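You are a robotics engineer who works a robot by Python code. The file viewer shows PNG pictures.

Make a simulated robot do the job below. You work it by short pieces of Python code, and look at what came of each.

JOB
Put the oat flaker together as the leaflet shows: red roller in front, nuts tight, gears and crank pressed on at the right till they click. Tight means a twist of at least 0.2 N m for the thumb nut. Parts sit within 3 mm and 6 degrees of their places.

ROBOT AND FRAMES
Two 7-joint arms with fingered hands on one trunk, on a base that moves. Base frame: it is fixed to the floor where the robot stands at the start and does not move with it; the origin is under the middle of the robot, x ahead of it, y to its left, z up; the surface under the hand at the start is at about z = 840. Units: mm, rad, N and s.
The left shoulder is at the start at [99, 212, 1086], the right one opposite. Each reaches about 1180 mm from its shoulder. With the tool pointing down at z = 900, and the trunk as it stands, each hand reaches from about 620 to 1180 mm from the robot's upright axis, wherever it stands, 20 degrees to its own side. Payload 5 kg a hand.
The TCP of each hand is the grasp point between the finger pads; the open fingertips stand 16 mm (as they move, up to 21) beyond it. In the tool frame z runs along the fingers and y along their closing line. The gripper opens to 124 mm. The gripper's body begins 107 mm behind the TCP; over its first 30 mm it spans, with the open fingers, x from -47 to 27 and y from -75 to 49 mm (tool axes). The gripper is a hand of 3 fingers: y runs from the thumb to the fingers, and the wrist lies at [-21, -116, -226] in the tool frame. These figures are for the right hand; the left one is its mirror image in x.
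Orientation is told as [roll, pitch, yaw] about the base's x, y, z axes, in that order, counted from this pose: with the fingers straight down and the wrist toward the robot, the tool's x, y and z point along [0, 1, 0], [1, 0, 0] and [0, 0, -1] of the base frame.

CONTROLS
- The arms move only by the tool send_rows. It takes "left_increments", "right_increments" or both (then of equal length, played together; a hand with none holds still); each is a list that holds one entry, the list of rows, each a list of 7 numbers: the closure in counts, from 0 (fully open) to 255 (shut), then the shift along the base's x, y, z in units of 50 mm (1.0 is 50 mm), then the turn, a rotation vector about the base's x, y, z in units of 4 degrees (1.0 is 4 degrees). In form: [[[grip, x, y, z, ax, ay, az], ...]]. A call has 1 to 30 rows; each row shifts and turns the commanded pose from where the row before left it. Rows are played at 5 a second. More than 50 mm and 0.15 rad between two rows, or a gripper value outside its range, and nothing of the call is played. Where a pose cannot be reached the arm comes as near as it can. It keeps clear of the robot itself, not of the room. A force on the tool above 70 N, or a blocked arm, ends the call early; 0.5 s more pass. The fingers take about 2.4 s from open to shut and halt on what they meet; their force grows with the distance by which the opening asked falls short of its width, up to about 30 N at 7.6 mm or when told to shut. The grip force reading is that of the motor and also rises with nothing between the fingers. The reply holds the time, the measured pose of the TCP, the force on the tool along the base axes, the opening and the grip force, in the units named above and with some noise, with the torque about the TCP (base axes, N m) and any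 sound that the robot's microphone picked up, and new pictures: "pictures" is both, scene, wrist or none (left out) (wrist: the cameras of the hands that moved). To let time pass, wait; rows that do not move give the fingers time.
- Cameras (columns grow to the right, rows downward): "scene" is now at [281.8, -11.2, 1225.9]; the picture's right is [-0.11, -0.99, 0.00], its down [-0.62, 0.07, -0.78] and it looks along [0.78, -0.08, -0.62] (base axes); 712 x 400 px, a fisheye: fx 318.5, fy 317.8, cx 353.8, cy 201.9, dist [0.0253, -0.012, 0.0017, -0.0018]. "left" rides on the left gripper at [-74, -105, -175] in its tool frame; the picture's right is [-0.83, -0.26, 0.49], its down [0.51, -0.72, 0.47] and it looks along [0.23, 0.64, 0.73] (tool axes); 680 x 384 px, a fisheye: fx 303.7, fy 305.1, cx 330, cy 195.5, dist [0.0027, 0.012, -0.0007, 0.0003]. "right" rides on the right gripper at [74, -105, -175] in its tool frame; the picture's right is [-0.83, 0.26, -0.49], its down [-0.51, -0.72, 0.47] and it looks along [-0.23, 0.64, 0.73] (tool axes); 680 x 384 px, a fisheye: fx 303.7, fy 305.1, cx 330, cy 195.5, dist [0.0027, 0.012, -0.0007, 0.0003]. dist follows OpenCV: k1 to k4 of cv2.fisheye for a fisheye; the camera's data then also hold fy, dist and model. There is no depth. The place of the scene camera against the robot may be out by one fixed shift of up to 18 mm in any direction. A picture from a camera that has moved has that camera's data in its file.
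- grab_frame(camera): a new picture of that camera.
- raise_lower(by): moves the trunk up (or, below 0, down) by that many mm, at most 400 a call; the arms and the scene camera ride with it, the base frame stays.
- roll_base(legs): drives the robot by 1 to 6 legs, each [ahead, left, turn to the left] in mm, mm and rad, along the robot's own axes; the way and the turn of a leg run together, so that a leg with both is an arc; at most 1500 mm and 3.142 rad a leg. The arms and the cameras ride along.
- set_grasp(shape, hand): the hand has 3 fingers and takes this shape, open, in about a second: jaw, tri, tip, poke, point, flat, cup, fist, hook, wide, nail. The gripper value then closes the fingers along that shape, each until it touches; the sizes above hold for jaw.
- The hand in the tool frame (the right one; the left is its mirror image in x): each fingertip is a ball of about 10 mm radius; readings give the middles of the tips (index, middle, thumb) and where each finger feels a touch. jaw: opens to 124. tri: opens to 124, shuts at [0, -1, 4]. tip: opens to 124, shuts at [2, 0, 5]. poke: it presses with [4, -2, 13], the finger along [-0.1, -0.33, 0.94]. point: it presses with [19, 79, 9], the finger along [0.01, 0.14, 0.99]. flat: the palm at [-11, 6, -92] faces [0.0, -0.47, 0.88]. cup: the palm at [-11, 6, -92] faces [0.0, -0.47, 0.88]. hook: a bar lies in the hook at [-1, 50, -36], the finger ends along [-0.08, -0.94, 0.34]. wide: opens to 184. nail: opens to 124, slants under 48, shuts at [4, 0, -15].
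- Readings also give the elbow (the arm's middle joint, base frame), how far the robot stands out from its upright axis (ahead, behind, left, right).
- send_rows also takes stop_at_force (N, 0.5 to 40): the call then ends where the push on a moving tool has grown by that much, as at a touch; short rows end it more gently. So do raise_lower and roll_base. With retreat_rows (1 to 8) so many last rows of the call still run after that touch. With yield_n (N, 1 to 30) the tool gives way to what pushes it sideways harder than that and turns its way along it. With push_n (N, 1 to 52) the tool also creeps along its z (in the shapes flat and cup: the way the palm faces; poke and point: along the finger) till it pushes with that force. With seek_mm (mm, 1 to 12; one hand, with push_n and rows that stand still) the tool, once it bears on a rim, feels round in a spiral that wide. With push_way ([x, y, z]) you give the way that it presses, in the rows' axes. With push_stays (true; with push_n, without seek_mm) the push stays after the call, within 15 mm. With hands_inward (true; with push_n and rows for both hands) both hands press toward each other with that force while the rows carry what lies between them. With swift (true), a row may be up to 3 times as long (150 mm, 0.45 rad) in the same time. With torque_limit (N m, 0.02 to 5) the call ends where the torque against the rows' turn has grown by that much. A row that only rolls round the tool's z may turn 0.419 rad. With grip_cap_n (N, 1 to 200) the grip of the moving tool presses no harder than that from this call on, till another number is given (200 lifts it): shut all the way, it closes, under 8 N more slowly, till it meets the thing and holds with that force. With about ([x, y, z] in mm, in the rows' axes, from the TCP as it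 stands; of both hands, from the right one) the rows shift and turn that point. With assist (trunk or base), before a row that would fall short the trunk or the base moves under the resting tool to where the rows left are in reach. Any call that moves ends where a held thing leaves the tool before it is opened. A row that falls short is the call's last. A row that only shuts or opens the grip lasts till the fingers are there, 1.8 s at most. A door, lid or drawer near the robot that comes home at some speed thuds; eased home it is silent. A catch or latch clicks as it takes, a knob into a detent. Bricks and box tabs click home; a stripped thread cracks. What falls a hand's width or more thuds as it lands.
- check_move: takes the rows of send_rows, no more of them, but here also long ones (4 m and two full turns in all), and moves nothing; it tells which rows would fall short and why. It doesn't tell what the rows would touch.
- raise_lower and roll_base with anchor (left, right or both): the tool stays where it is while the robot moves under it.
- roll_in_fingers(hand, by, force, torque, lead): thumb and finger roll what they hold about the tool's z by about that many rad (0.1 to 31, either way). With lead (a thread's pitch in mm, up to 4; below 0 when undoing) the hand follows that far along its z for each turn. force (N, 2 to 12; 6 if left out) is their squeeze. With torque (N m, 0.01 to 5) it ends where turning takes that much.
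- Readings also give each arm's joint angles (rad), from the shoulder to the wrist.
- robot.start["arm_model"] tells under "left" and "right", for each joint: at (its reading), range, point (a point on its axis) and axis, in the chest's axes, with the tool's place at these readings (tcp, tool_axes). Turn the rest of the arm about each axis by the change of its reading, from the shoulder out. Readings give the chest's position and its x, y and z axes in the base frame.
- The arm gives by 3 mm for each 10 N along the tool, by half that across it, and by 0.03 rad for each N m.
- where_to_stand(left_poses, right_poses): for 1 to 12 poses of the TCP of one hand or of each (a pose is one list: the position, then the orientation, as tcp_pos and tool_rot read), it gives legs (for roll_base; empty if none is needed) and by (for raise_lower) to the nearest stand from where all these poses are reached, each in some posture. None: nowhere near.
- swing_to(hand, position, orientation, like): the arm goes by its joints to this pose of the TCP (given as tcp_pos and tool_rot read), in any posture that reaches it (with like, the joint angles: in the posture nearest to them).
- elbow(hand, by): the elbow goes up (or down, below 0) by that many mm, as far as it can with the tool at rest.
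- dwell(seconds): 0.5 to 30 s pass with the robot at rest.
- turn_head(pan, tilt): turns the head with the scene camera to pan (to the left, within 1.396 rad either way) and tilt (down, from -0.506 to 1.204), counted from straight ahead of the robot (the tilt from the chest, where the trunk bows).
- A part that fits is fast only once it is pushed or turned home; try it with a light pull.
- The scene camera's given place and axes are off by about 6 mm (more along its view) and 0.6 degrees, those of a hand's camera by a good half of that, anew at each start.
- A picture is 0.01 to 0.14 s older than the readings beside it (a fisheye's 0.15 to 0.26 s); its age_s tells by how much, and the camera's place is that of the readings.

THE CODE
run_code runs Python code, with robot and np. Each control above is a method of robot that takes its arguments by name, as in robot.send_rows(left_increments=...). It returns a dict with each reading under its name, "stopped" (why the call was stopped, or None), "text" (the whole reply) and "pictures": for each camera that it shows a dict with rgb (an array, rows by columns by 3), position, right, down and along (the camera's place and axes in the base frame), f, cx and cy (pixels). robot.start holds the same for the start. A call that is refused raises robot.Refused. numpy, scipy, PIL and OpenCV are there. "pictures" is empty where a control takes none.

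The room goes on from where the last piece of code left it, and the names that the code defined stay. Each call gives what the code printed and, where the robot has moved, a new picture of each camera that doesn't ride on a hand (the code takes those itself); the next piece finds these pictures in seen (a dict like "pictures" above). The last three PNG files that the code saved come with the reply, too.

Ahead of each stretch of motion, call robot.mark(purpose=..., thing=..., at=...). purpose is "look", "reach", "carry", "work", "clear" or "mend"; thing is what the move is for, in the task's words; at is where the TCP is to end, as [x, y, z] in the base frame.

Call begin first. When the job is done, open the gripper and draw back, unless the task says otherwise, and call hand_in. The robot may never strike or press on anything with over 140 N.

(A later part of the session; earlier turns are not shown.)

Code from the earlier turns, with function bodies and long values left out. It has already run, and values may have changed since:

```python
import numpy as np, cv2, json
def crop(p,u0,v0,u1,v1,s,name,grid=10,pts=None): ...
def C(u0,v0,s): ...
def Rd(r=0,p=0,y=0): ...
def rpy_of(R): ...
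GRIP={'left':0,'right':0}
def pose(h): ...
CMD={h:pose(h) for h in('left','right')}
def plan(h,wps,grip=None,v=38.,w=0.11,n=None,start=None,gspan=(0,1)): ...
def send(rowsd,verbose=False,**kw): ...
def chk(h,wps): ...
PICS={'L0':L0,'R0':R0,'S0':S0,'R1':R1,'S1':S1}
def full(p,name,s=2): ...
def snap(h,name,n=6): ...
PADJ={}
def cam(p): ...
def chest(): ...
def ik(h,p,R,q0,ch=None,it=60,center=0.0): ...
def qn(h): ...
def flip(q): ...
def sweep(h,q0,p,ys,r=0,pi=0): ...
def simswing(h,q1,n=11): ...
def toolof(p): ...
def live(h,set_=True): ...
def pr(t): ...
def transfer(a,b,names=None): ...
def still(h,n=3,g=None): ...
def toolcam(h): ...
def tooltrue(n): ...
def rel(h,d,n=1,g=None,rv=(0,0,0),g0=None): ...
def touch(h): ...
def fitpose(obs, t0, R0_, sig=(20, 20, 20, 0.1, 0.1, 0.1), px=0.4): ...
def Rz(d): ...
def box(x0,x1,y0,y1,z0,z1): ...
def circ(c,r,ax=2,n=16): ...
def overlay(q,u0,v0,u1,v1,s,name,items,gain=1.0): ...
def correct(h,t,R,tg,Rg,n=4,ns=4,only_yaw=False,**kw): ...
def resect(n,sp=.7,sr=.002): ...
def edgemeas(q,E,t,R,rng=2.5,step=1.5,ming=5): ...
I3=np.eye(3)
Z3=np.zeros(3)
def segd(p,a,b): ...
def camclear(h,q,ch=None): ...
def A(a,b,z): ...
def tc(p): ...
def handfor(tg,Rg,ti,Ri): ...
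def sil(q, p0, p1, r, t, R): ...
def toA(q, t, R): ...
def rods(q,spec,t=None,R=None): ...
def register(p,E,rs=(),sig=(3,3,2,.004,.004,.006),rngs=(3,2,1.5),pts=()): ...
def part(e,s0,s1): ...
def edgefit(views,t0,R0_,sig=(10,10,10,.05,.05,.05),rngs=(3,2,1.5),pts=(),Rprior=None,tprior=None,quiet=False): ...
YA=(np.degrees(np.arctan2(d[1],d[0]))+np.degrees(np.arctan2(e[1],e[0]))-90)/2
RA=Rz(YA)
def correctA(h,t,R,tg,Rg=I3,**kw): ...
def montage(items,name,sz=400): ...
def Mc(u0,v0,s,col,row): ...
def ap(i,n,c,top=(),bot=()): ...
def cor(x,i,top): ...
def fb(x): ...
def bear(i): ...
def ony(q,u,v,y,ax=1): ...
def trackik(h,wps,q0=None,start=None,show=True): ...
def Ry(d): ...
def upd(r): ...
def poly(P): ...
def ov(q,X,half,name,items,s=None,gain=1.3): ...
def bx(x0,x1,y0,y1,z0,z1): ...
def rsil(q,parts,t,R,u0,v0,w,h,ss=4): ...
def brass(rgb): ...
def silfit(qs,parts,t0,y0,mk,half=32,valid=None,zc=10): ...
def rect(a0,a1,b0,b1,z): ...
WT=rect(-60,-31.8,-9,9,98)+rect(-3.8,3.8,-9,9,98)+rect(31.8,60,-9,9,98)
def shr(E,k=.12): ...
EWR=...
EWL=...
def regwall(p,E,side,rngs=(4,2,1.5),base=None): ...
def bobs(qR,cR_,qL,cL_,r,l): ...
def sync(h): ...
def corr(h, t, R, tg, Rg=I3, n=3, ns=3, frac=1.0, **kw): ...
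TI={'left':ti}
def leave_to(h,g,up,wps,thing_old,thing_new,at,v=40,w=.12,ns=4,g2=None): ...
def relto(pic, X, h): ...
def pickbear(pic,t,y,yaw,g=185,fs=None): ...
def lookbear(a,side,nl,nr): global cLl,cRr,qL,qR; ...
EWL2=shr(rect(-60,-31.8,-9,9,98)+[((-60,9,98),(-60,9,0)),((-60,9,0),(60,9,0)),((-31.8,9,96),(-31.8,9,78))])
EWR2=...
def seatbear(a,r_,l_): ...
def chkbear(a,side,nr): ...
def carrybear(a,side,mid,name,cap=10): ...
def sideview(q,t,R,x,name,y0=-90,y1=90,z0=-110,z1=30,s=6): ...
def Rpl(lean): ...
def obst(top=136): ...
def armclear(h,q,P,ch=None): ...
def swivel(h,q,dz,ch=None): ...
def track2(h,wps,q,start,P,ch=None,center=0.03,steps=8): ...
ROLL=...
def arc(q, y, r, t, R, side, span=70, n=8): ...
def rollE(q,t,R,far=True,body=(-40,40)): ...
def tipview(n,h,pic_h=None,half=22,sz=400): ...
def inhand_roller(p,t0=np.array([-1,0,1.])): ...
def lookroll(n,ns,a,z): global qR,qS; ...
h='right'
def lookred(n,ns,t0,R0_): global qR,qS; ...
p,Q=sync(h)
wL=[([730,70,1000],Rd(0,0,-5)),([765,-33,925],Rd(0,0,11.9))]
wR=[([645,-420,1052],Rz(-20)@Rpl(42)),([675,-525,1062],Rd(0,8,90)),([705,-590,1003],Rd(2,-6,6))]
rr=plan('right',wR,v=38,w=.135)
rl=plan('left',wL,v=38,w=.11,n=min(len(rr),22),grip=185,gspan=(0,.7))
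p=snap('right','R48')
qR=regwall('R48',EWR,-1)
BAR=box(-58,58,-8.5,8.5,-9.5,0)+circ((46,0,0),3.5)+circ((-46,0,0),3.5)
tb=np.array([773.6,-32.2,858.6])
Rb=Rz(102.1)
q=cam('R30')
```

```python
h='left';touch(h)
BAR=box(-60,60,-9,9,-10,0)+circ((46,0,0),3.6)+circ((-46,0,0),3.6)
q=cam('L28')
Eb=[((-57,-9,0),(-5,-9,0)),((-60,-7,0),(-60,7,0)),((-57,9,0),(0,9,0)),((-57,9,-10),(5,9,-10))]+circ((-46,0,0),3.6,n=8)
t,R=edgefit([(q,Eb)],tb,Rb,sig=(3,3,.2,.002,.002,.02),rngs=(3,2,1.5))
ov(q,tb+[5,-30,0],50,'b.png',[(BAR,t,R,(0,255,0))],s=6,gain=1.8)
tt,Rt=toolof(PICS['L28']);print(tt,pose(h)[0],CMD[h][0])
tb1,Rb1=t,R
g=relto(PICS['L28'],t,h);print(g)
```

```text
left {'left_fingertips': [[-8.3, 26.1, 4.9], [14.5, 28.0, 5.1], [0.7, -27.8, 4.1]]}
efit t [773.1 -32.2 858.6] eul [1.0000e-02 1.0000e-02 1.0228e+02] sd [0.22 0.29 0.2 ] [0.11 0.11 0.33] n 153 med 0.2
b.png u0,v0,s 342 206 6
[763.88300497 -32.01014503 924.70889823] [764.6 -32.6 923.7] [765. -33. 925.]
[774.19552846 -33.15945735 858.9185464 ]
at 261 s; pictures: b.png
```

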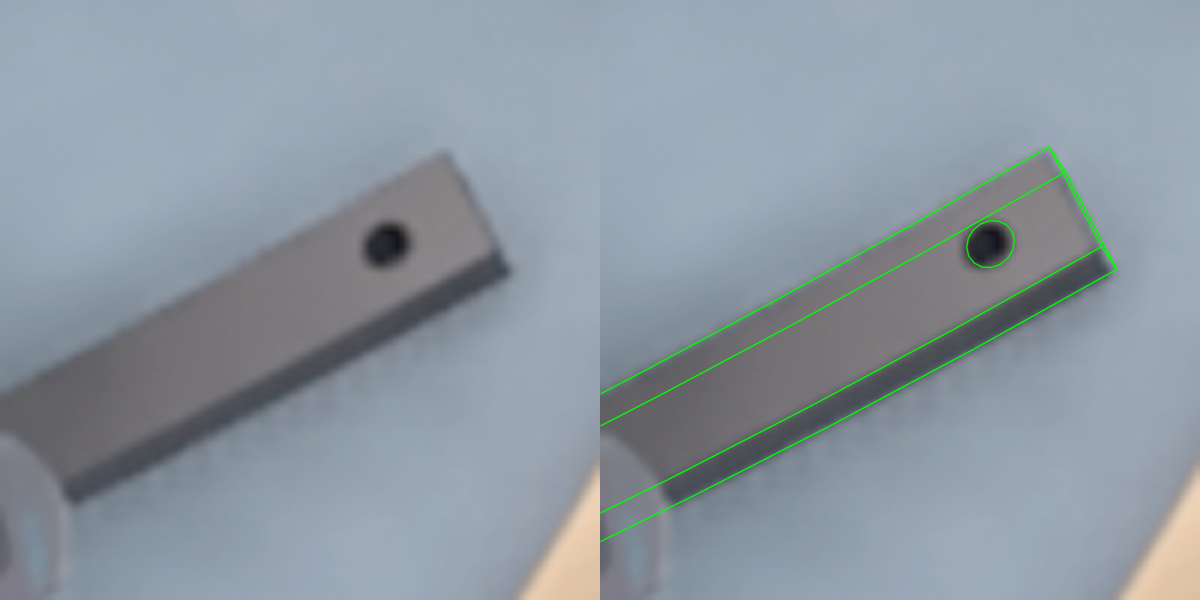

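```python
Rg=Rd(0,-1,12.2)
r=send({h:plan(h,[([773.8,-33.2,872],Rg)],v=22)})
r=send({h:rel(h,[0,0,-16],7)},stop_at_force=2.5)
touch(h)
```

```text
>> ["left joints allow a turn about the tool's z of: [4.189, -1.92]"]
left: t=261.9 pos=[774.6, -34.0, 872.4] rpy=[-0.1, -0.9, 12.0] F=[-0.1, 0.4, 0.0] T=[0.03, 0.03, -0.03] open=33.1 gf=0.1
  >> ["left joints allow a turn about the tool's z of: [4.189, -1.571]", "stopped in row 7 (left hand): the force on the tool changed by as much as was asked; the commanded pose now lies on the row's line, as far along as the tool got"]
STOPPED stopped in row 7 (left hand): the force on the tool changed by as much as was asked; the commanded pose now lies on the row's line, as far along as the tool got
left: t=263.8 pos=[771.4, -33.0, 861.5] rpy=[-0.1, -0.9, 12.0] F=[-0.2, -0.2, -0.1] T=[-0.02, -0.01, 0.0] open=33.0 gf=0.1
left {'left_fingertips': [[-8.3, 26.1, 4.9], [14.5, 28.0, 5.1], [0.7, -27.8, 4.1]]}
at 264 s; pictures: scene
```

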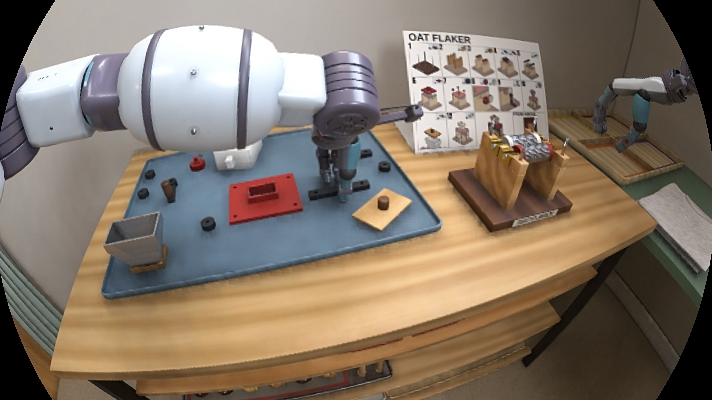

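```python
r=send({h:still(h,2)},push_n=2)
touch(h)
r=send({h:still(h,1,255)+still(h,2,255)},grip_cap_n=12)
touch(h)
p=snap('left','L29');q=tc(p)
RBT=np.array([[1,0,0],[0,-1,0],[0,0,-1.]])  # bar axes in the tool frame
t0=np.array([0,0,3.]);ov(q,[-30,0,3],60,'a.png',[(BAR,t0,RBT,(0,255,0))],s=5,gain=1.8)
```

```text
>> ["left joints allow a turn about the tool's z of: [4.189, -1.571]"]
left: t=264.3 pos=[771.4, -33.0, 861.3] rpy=[-0.1, -0.9, 12.0] F=[0.2, -0.5, 2.2] T=[-0.03, 0.08, 0.02] open=33.0 gf=0.1
left {'left_fingertips': [[-8.3, 26.1, 4.9], [14.5, 28.0, 5.1], [0.7, -27.8, 4.1]], 'left_touch': [None, None, [-4.7, -32.4, 16.1]]}
  >> ["left joints allow a turn about the tool's z of: [4.189, -1.571]"]
left: t=265.8 pos=[771.0, -33.1, 861.2] rpy=[-0.1, -0.8, 12.0] F=[-1.0, 0.7, 1.8] T=[-0.02, 0.05, 0.03] open=13.0 gf=13.0
left {'left_fingertips': [[-8.8, 14.0, 4.9], [15.5, 15.3, 4.4], [-0.5, -17.3, 3.7]], 'left_touch': [[-8.2, 7.2, 4.6], [16.5, 8.9, 4.4], [-1.1, -10.3, 6.2]]}
a.png u0,v0,s 303 179 5
at 266 s; pictures: scene, a.png
```

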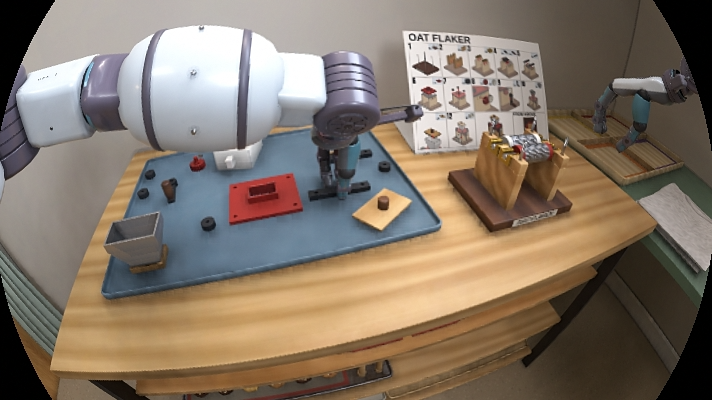

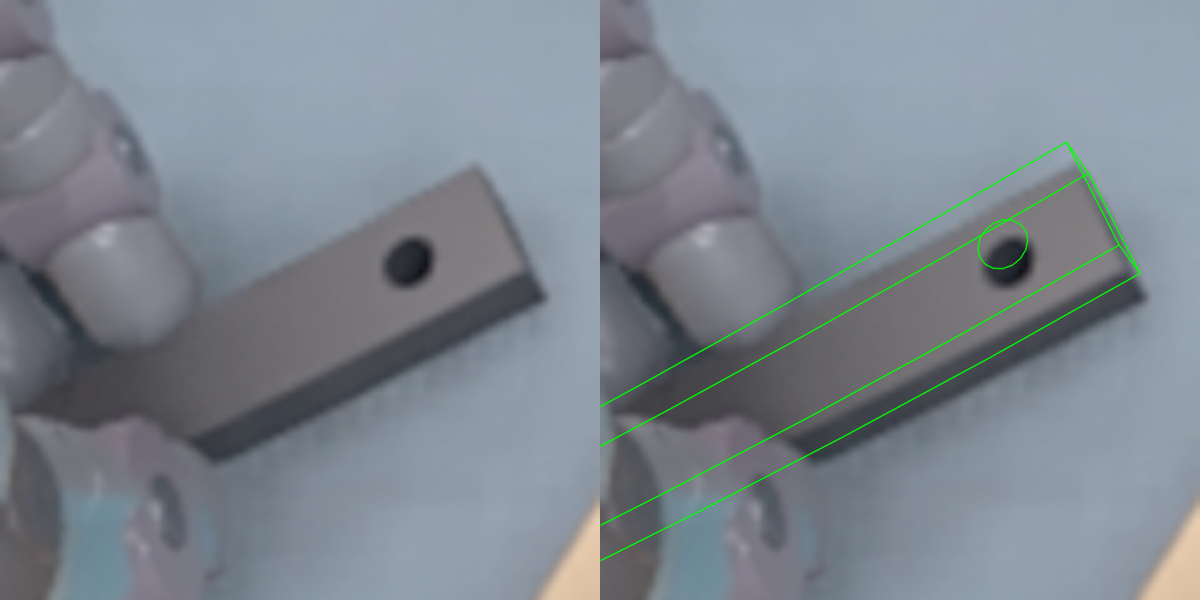

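```python
robot.mark(purpose='carry',thing='black bar',at=A(0,-56,112).round().tolist())
CMD[h]=(sync(h)[0],Rg)
r=send({h:plan(h,[(CMD[h][0]+[0,0,32],None)],v=9)+still(h,2)})
touch(h)
p=snap('left','L30');q=tc(p)
Eb=[((-57,9,0),(-12,9,0)),((-60,-7,0),(-60,7,0)),((-57,-9,0),(-12,-9,0)),((-57,-9,-10),(-12,-9,-10))]+circ((-46,0,0),3.6,n=8)
Eb2=[((-57,-9,0),(-14,-9,0)),((-60,-7,0),(-60,7,0)),((-57,9,0),(-14,9,0)),((-57,9,-10),(-14,9,-10))]+circ((-46,0,0),3.6,n=8)
t,R=edgefit([(tc(PICS['L29']),Eb2)],np.array([0,-2.5,3.]),RBT,sig=(3,3,.3,.01,.01,.05),rngs=(4,2,1.5))
t,R=edgefit([(q,Eb2)],t,R,sig=(3,3,1,.05,.03,.05),rngs=(4,2,1.5))
ov(q,[-30,0,3],60,'a.png',[(BAR,t,R,(0,255,0))],s=5,gain=1.8)
```

```text
>> ["left joints allow a turn about the tool's z of: [4.189, -1.92]"]
left: t=267.5 pos=[773.2, -33.1, 892.8] rpy=[-0.1, -1.0, 12.0] F=[-0.1, -0.5, -0.6] T=[-0.02, -0.01, 0.01] open=13.1 gf=11.7
left {'left_fingertips': [[-9.0, 15.5, 5.1], [15.5, 15.3, 4.4], [-0.4, -17.1, 2.9]], 'left_touch': [[-8.2, 7.8, 4.4], [16.0, 9.2, 5.0], [0.3, -9.3, 4.3]]}
efit t [-0.6 -1.8  2.9] eul [-1.7949e+02 -1.1000e-01  1.7900e+00] sd [0.23 0.34 0.3 ] [0.5  0.55 0.53] n 150 med 0.24
efit t [-0.6 -1.5  2. ] eul [-175.38   -1.34    3.35] sd [0.29 0.52 0.86] [0.85 1.33 0.86] n 156 med 0.14
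a.png u0,v0,s 303 179 5
at 268 s; pictures: scene, a.png
```

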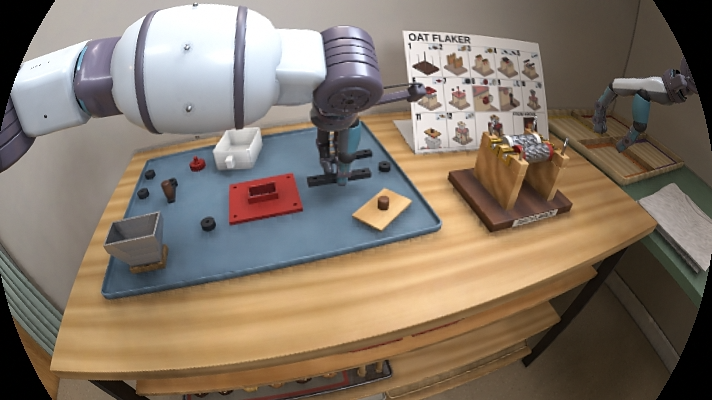

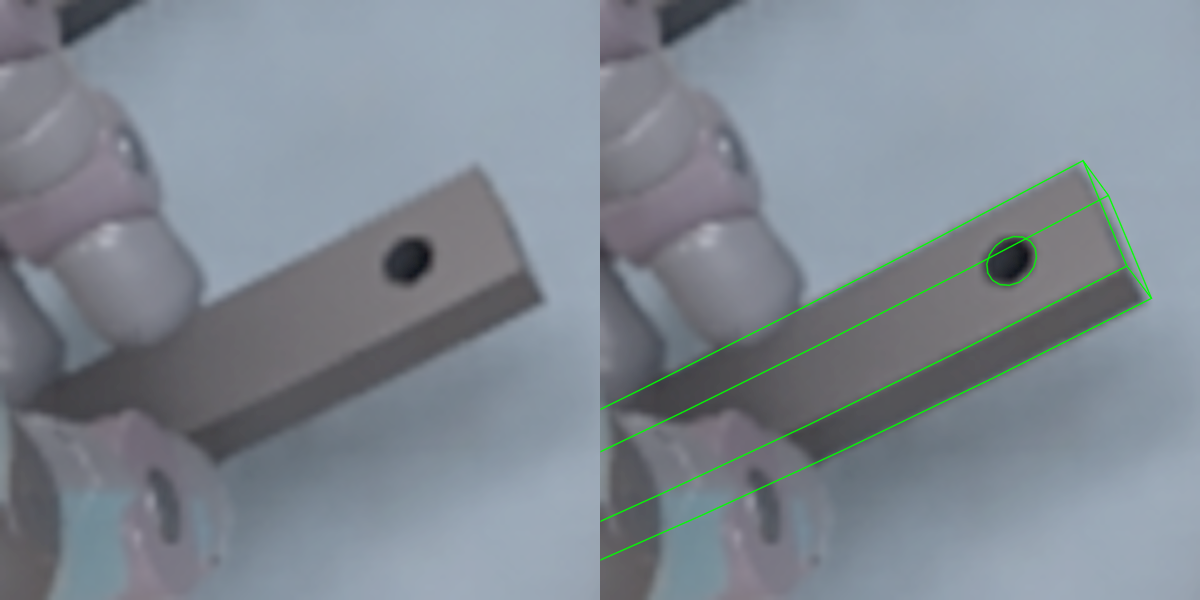

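```python
TI[h]=t.copy();tin,Rin=t,R
ph,Rh=handfor(A(0,-56,155),RA,tin,Rin);print(ph,np.degrees(rpy_of(Rh)))
wps=[([770,-75,965],Rd(0,-1,2)),([758,-215,1040],Rd(0,0,-40)),(ph+[0,50,18],Rz(6)@Rh),(ph,Rh)]
r=send({h:plan(h,wps,v=32,w=.11)+still(h,4)})
touch(h)
snap('left','L31');snap('right','R49');PADJ['R49']=PADJ['R8']
qR=regwall('R49',EWR,-1)
qL=toA(cam('L31'),A(0,-56,1.5),RA)
RODS=[e for a in(-46,46) for b in(0,112) for e in circ((a,b,134.5),2.5,n=8)+[((a,b,98),(a,b,134.5))]]
t0=np.array([0,0,153.5])
ov(qR,[0,0,135],70,'a.png',[(BAR,t0,I3,(0,255,0)),(RODS,Z3,I3,(255,255,0)),(WT,Z3,I3,(0,255,255))],s=5,gain=1.5)
ov(qL,[-20,0,135],70,'b.png',[(BAR,t0,I3,(0,255,0)),(RODS,Z3,I3,(255,255,0)),(WT,Z3,I3,(0,255,255))],s=5,gain=1.5)
```

```text
[ 737.41945329 -438.61893457 1022.70789   ] [  1.06324348  -4.68597    -78.28026531]
  >> ["left joints allow a turn about the tool's z of: [0.698, -1.571]"]
left: t=272.2 pos=[739.1, -439.6, 1022.1] rpy=[1.1, -4.8, -78.3] F=[0.1, 0.0, -0.5] T=[-0.01, 0.04, -0.01] open=13.2 gf=12.4
left {'left_fingertips': [[-8.0, 14.3, 5.9], [15.5, 15.3, 4.4], [0.3, -17.6, 3.5]], 'left_touch': [[-6.8, 7.7, 5.7], [17.1, 8.0, 4.0], [0.1, -11.1, 4.3]]}
efit t [ 737.5 -437.8  867.3] eul [-0.08  0.01  8.42] sd [0.54 0.36 0.92] [0.14 0.18 0.16] n 201 med 0.14
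a.png u0,v0,s 118 50 5
b.png u0,v0,s 296 188 5
at 272 s; pictures: scene, a.png, b.png
```

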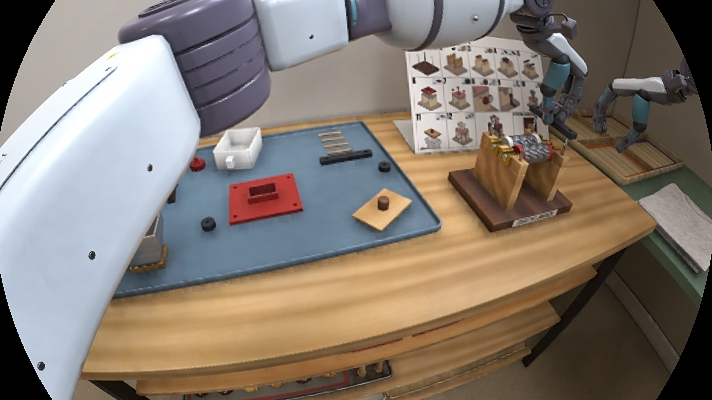

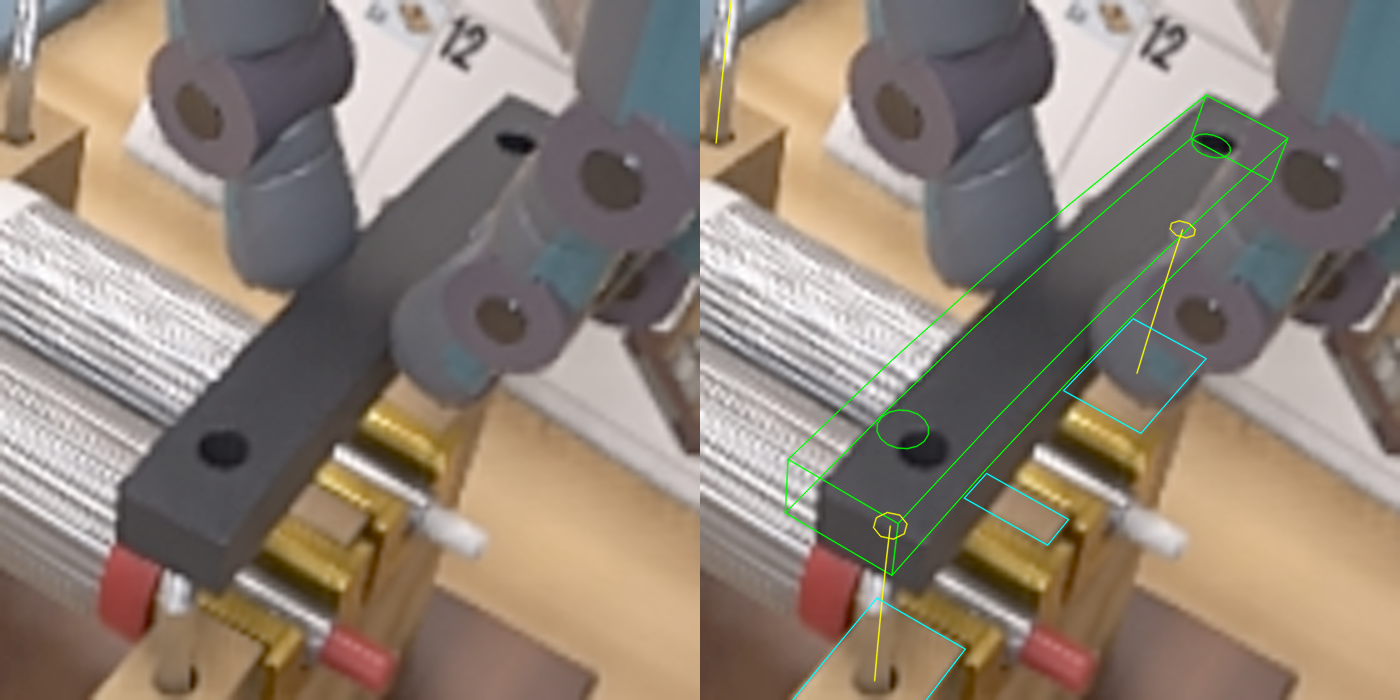

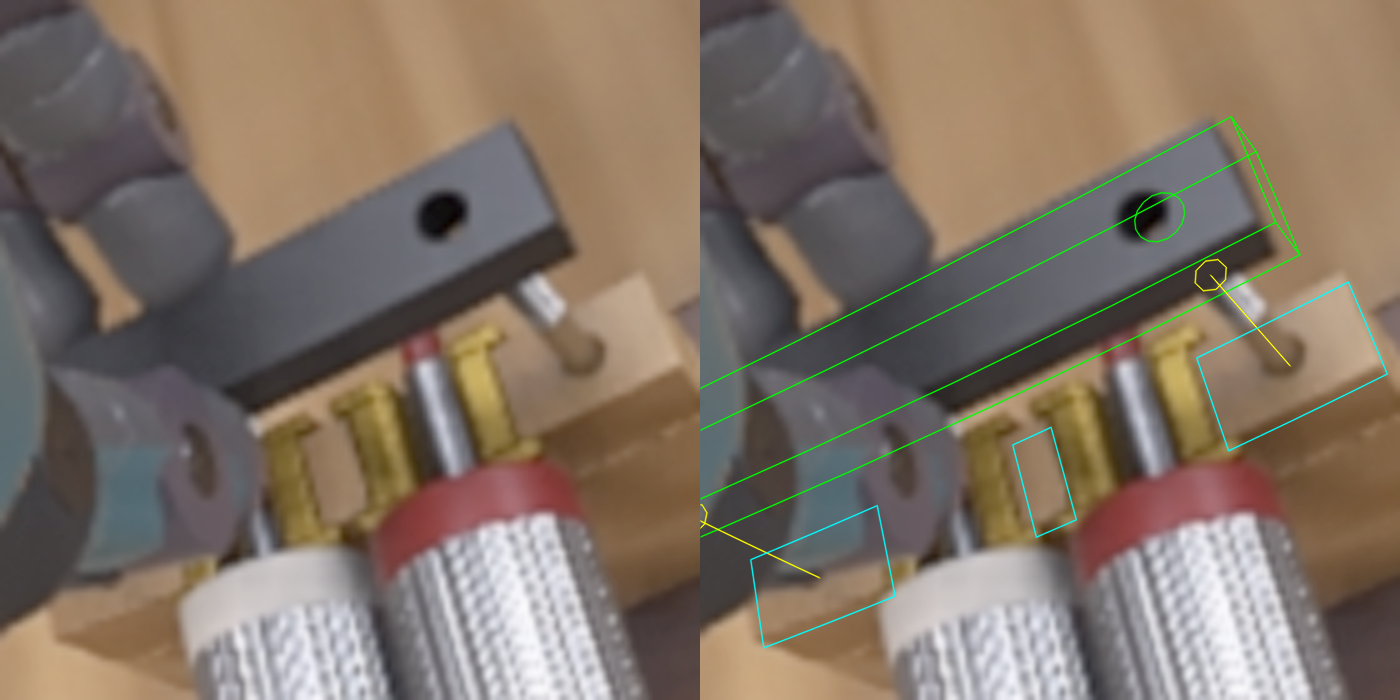

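```python
q48=regwall('R48',EWR,-1)
ov(q48,[0,56,110],110,'a.png',[(RODS,Z3,I3,(0,255,0)),(WT,Z3,I3,(0,255,255))],s=4)
overlay(qL,300,170,560,384,5,'b.png',[(RODS,Z3,I3,(0,255,0)),(WT,Z3,I3,(0,255,255)),(WT,np.array([0,112,0]),I3,(0,255,255))],1.4)
print(np.round(np.array(EWL),1).tolist());print(np.round(np.array(EWL2),1).tolist());print(np.round(np.array(EWR2),1).tolist())
```

```text
efit t [ 737.6 -437.   867.4] eul [-0.07  0.06  8.45] sd [0.51 0.34 0.76] [0.14 0.17 0.16] n 202 med 0.11
a.png u0,v0,s 23 3 4
[[[-56.6, -9.0, 98.0], [-35.2, -9.0, 98.0]], [[-31.8, -6.8, 98.0], [-31.8, 6.8, 98.0]], [[-35.2, 9.0, 98.0], [-56.6, 9.0, 98.0]], [[-60.0, 6.8, 98.0], [-60.0, -6.8, 98.0]], [[-2.9, -9.0, 98.0], [2.9, -9.0, 98.0]], [[3.8, -6.8, 98.0], [3.8, 6.8, 98.0]], [[2.9, 9.0, 98.0], [-2.9, 9.0, 98.0]], [[-3.8, 6.8, 98.0], [-3.8, -6.8, 98.0]], [[-60.0, 9.0, 86.2], [-60.0, 9.0, 11.8]], [[-45.6, 9.0, 0.0], [45.6, 9.0, 0.0]], [[-28.4, 9.0, 75.5], [-7.2, 9.0, 75.5]]]
[[[-56.6, -9.0, 98.0], [-35.2, -9.0, 98.0]], [[-31.8, -6.8, 98.0], [-31.8, 6.8, 98.0]], [[-35.2, 9.0, 98.0], [-56.6, 9.0, 98.0]], [[-60.0, 6.8, 98.0], [-60.0, -6.8, 98.0]], [[-60.0, 9.0, 86.2], [-60.0, 9.0, 11.8]], [[-45.6, 9.0, 0.0], [45.6, 9.0, 0.0]], [[-31.8, 9.0, 93.8], [-31.8, 9.0, 80.2]]]
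[[[-56.6, -9.0, 98.0], [-35.2, -9.0, 98.0]], [[-31.8, -6.8, 98.0], [-31.8, 6.8, 98.0]], [[-35.2, 9.0, 98.0], [-56.6, 9.0, 98.0]], [[-60.0, 6.8, 98.0], [-60.0, -6.8, 98.0]], [[-60.0, 9.0, 86.2], [-60.0, 9.0, 11.8]], [[-60.0, -9.0, 86.2], [-60.0, -9.0, 11.8]], [[-60.0, -6.8, 0.0], [-60.0, 6.8, 0.0]], [[60.0, -9.0, 84.0], [60.0, -9.0, 46.0]], [[-52.8, -9.0, 0.0], [-7.2, -9.0, 0.0]]]
at 272 s; pictures: a.png, b.png
```

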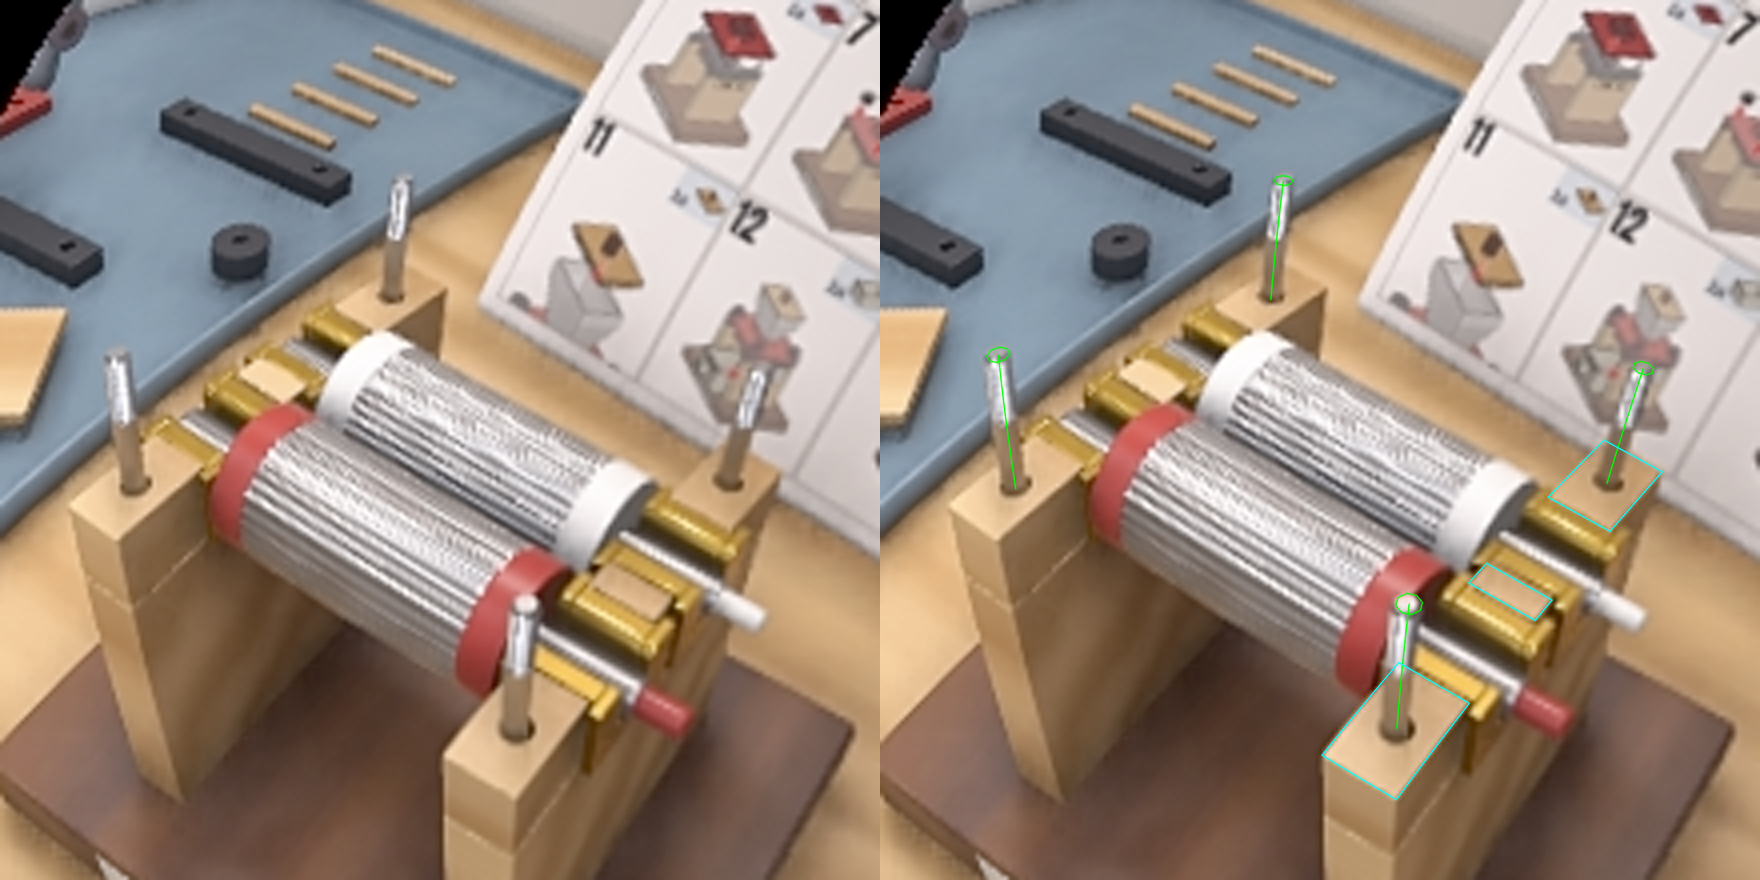

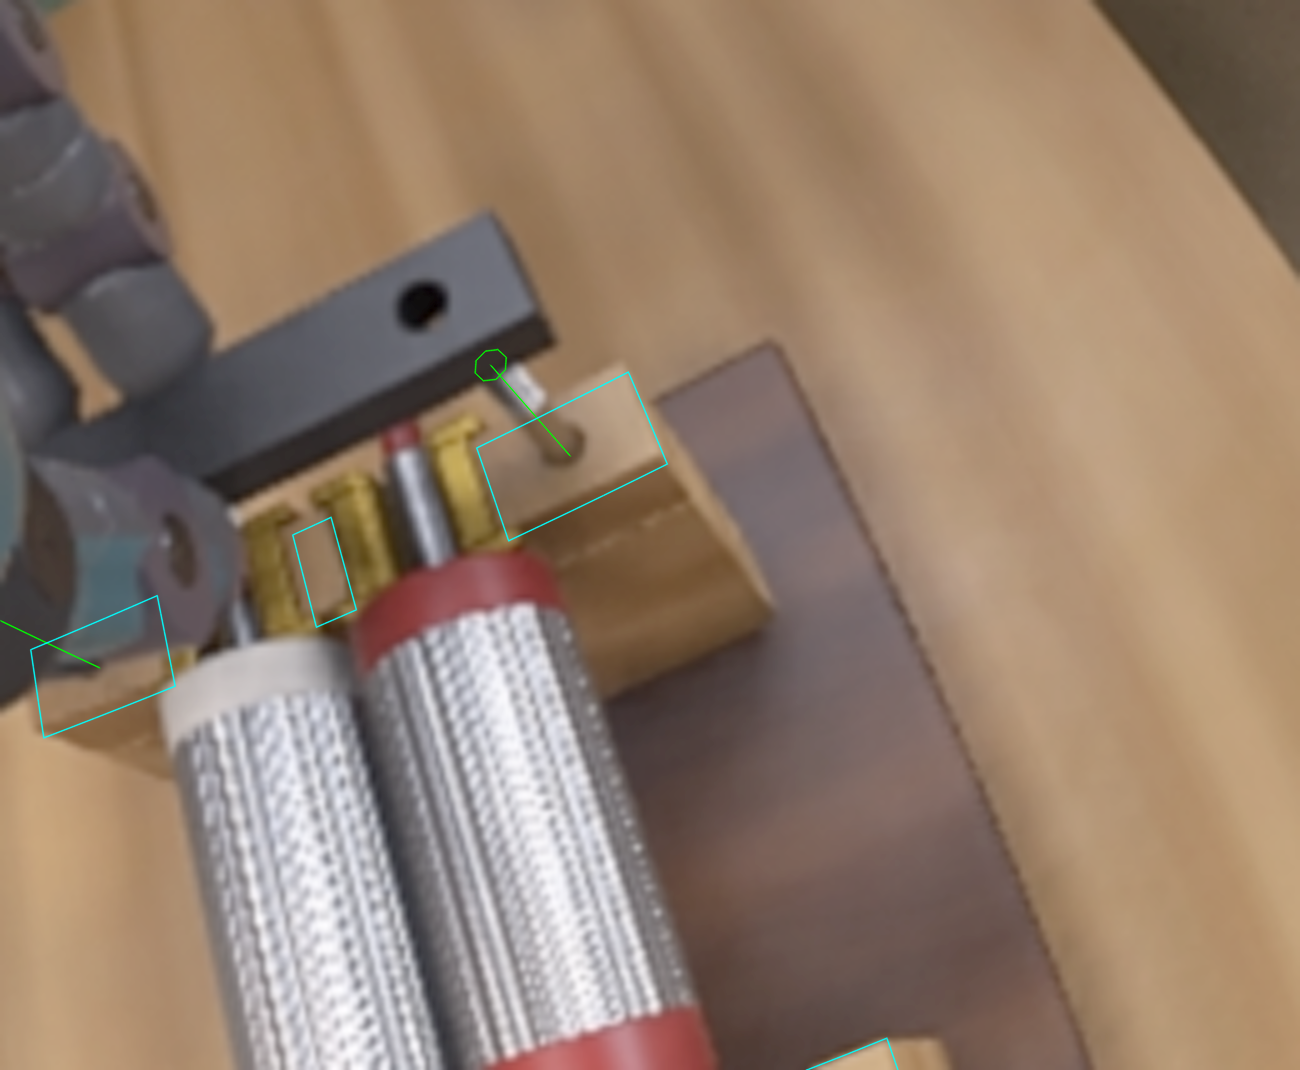

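```python
qL=regwall('L31',EWL,-1,rngs=(4,2,1.5))
cr=C(118,50,5);cl=C(296,188,5)
pts=[(qR,(-46,0,0),cr(223,449)),(qR,(46,0,0),cr(515,143)),(qR,(-60,9,0),cr(119,486)),(qR,(-60,-9,0),cr(228,548)),(qR,(60,9,0),cr(507,94)),(qR,(-60,-9,-10),cr(222,597)),
(qL,(-46,0,0),cl(442,215)),(qL,(-60,-9,0),cl(511,119)),(qL,(-60,9,0),cl(558,224)),(qL,(-60,9,-10),cl(576,254))]
t,R=fitpose(pts,np.array([0,0,153.5]),I3)
BL=59.3
EBR=[((-57,9,0),(-15,9,0)),((20,9,0),(55,9,0)),((-57,-9,0),(-25,-9,0)),((-57,-9,-10),(-25,-9,-10)),((-BL,-7,0),(-BL,7,0)),((-BL,-7,-10),(-BL,7,-10)),((-BL,9,-1),(-BL,9,-9))]+circ((-46,0,0),3.5,n=8)+circ((46,0,0),3.5,n=8)
EBL=[((-57,-9,0),(-14,-9,0)),((-BL,-7,0),(-BL,7,0)),((-57,9,0),(-14,9,0)),((-57,9,-10),(-14,9,-10))]+circ((-46,0,0),3.5,n=8)
t,R=edgefit([(qR,EBR),(qL,EBL)],t,R,sig=(5,5,5,.1,.1,.1),rngs=(2,1.5))
HB=[e for a in(-46,46) for e in circ((a,0,-10),3.5,n=12)]
def showbar(t,R,b0=0):
    it=[(BAR+HB,t,R,(0,255,0)),(RODS,np.array([0,b0,0]),I3,(255,255,0)),(WT,Z3,I3,(0,255,255))]
    ov(qR,[0,0,t[2]-15],70,'a.png',it,s=5,gain=1.5);ov(qL,[-30,0,t[2]-15],60,'b.png',it,s=5,gain=1.5)
    print('holes',(t+R@[-46,0,-10]).round(1),(t+R@[46,0,-10]).round(1))
showbar(t,R)
```

```text
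efit t [ 737.1 -438.   868.1] eul [0.16 0.02 8.95] sd [0.37 0.41 0.94] [0.17 0.2  0.36] n 145 med 0.2
fit t [  2.7  -1.1 150.5] eul [-1.24 -2.32  1.73] sd [0.1 0.2 0.2] [1.2  0.22 0.17] res [0.4, 0.5, 0.0, 0.3, -0.9, 0.5, -0.5, -0.2, 0.1, -0.3, -0.1, -0.3, -0.2, 0.6, -0.5, 0.2, -0.4, -0.6, 0.2, -0.3]
efit t [  2.3  -1.3 150.8] eul [-1.7  -2.56  1.54] sd [0.16 0.13 0.2 ] [0.82 0.27 0.18] n 293 med 0.19
a.png u0,v0,s 118 49 5
b.png u0,v0,s 316 190 5
holes [-43.2  -2.8 138.7] [ 48.7  -0.4 142.9]
at 272 s; pictures: a.png, b.png
```

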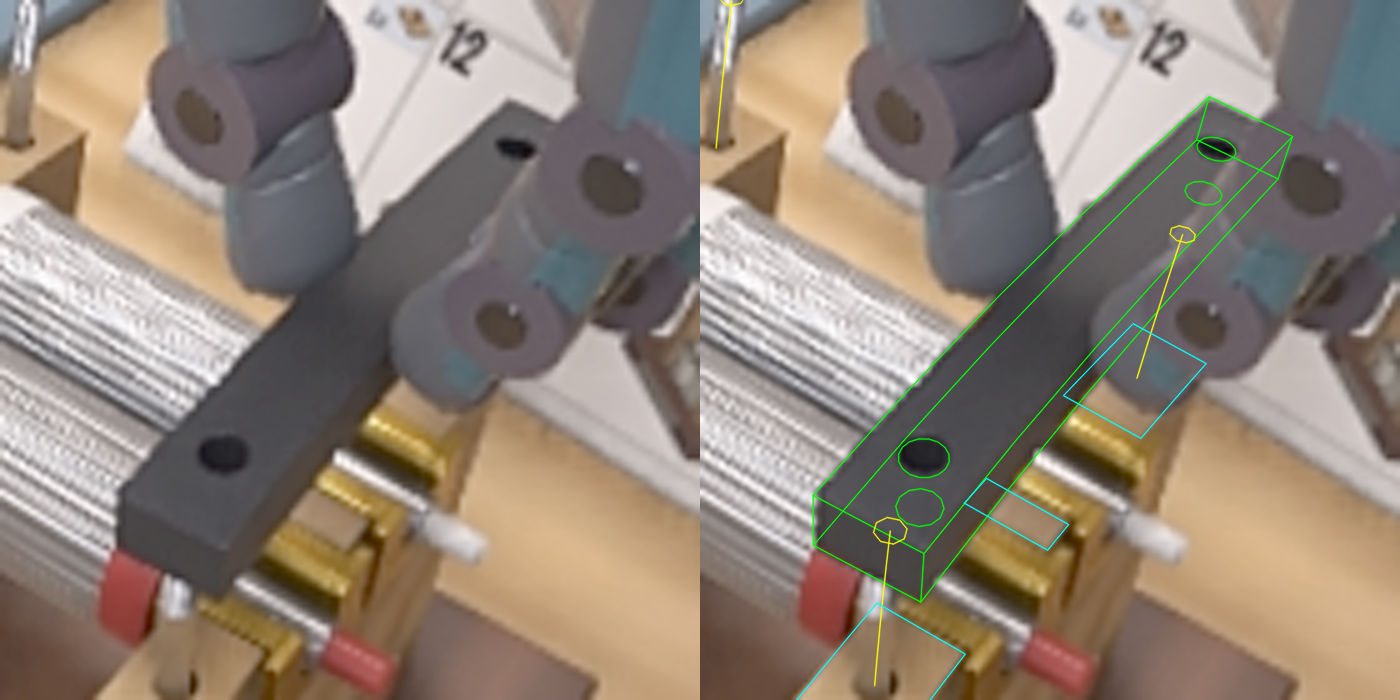

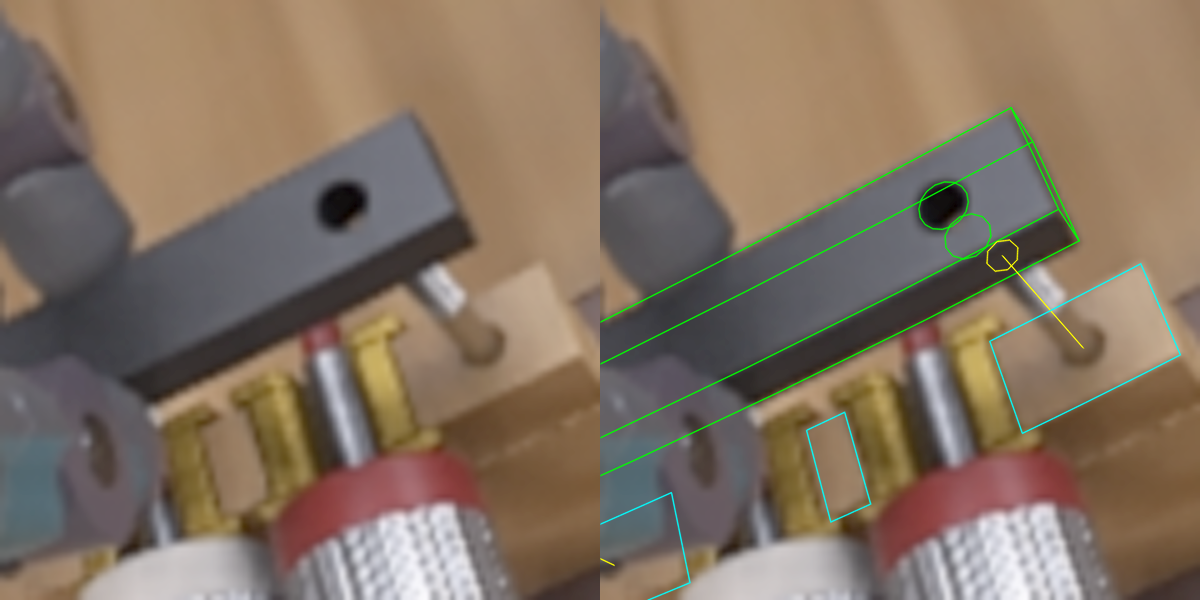

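```python
def lookbar(nl,nr,t0,side=-1,EL=None,ER=None):
    global qR,qL
    snap('left',nl);snap('right',nr);PADJ[nr]=PADJ['R8']
    qR=regwall(nr,ER or EWR,side);qL=regwall(nl,EL or EWL,side,rngs=(4,2,1.5))
    t,R=edgefit([(qR,EBR),(qL,EBL)],np.array(t0,float),I3,sig=(4,4,4,.05,.05,.05),rngs=(4,3,2,1.5))
    showbar(t,R,0 if side<0 else -112);return t,R
r=corr(h,t,R,(0,.5,146.8),n=4,ns=4)
t,R=lookbar('L32','R50',(0,.5,146.8))
```

```text
move [-2.5  1.4 -4.1] [ 1.27  2.79 -1.5 ]
  >> ["left joints allow a turn about the tool's z of: [0.524, -1.571]"]
left: t=273.9 pos=[735.8, -436.5, 1018.3] rpy=[-1.4, -2.8, -80.0] F=[-0.1, 0.6, -0.7] T=[-0.01, -0.01, 0.01] open=13.2 gf=11.5
efit t [ 737.5 -437.9  867.2] eul [-0.06  0.    8.43] sd [0.53 0.36 0.91] [0.14 0.18 0.16] n 200 med 0.13
efit t [ 737.8 -438.9  867.3] eul [ 0.21 -0.05  8.49] sd [0.34 0.44 0.96] [0.17 0.2  0.31] n 146 med 0.19
efit t [  0.8   2.7 146.3] eul [-0.44 -0.31  0.  ] sd [0.23 0.14 0.23] [0.82 0.32 0.2 ] n 281 med 0.21
a.png u0,v0,s 117 54 5
b.png u0,v0,s 312 186 5
holes [-45.2   2.6 136. ] [ 46.8   2.6 136.5]
at 274 s; pictures: scene, a.png, b.png
```

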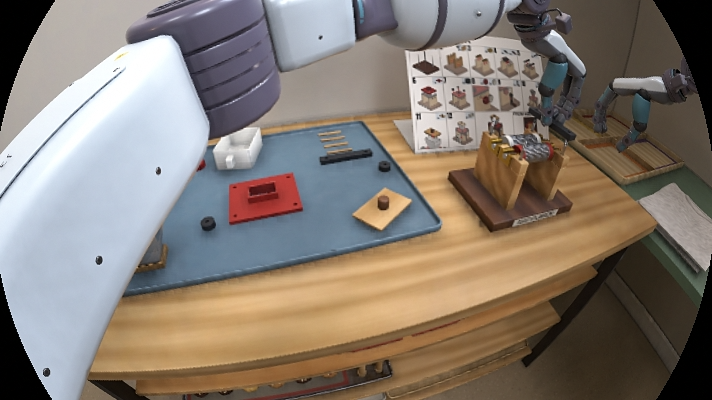

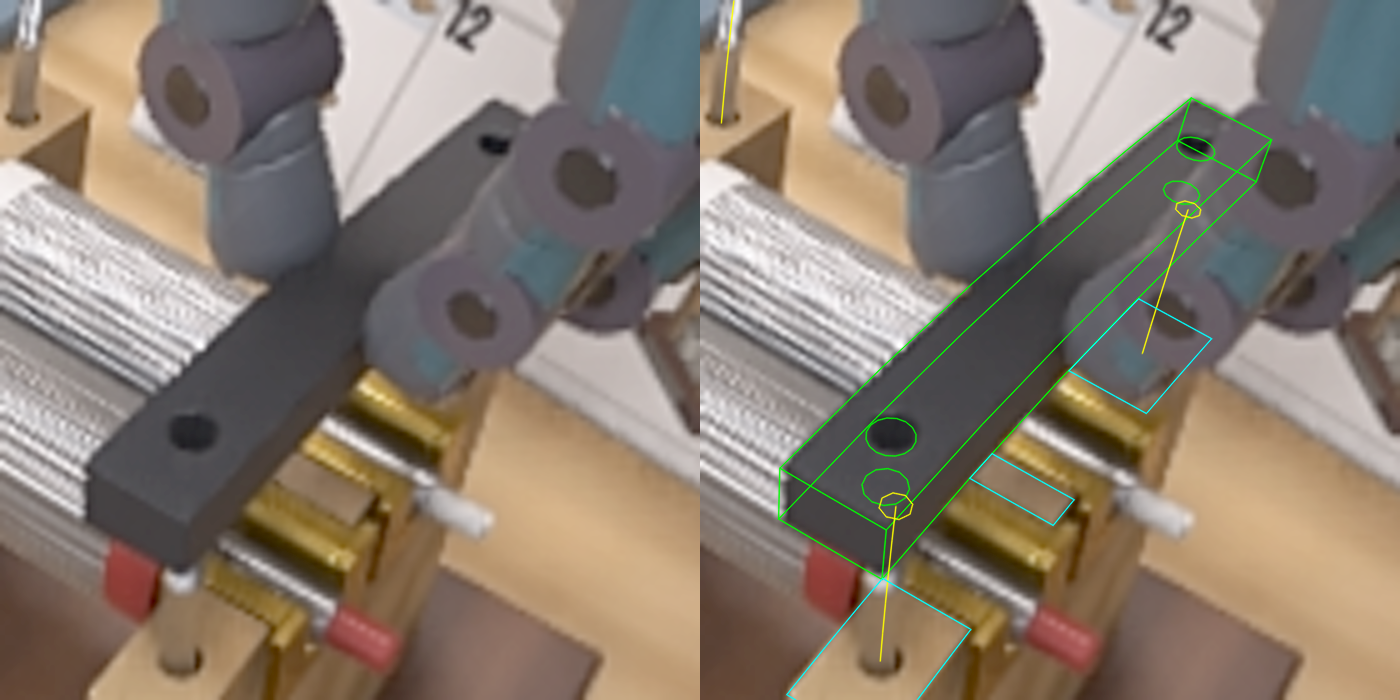

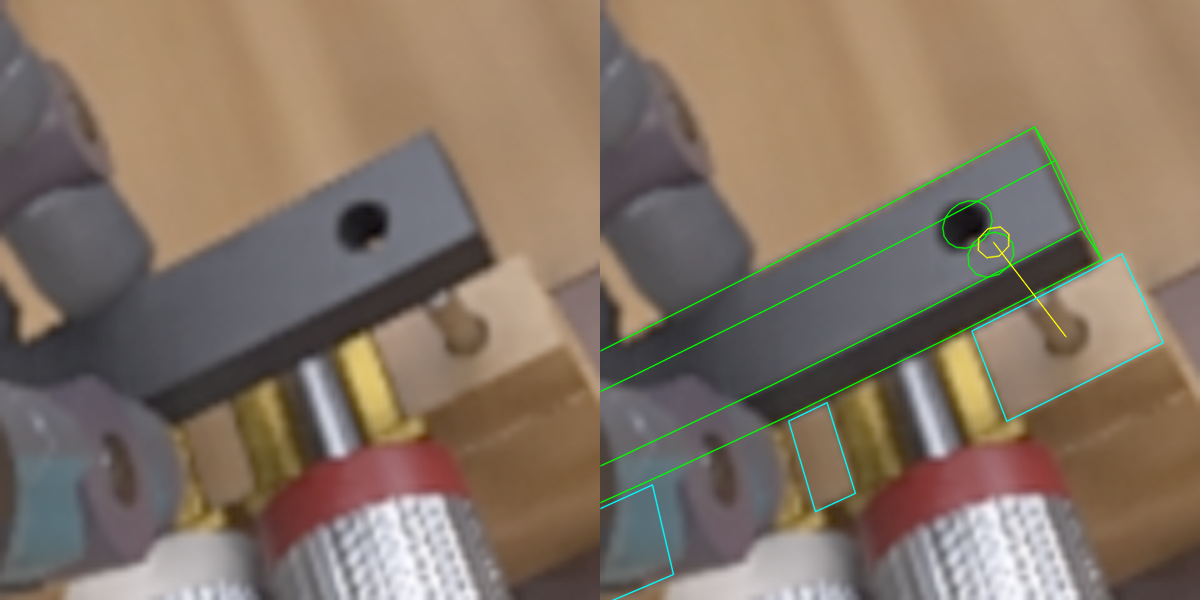

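```python
r=corr(h,t+[.4,0,0],R,(0,.5,145.8),n=2,ns=3)
t,R=lookbar('L33','R51',(0,.5,145.8))
```

```text
move [-0.8 -2.3 -0.5] [ 0.39  0.37 -0.  ]
DEV left [ 2.4 -0.6 -0.9] 0.006
  >> ["left joints allow a turn about the tool's z of: [0.524, -1.571]"]
left: t=275.0 pos=[736.5, -440.1, 1017.3] rpy=[-1.9, -2.7, -79.5] F=[-0.3, 0.0, 0.2] T=[-0.03, 0.0, -0.05] open=13.2 gf=11.6
efit t [ 737.6 -437.9  867. ] eul [-0.06  0.    8.43] sd [0.55 0.37 0.98] [0.14 0.18 0.16] n 195 med 0.13
efit t [ 738.1 -438.8  867.6] eul [0.21 0.03 9.3 ] sd [0.35 0.44 1.02] [0.17 0.2  0.37] n 137 med 0.27
efit t [ -1.6  -0.8 146.3] eul [-0.37  0.17  0.18] sd [0.23 0.14 0.2 ] [0.82 0.27 0.19] n 272 med 0.2
a.png u0,v0,s 117 54 5
b.png u0,v0,s 311 191 5
holes [-47.6  -1.  136.4] [ 44.4  -0.7 136.2]
at 275 s; pictures: scene, a.png, b.png
```

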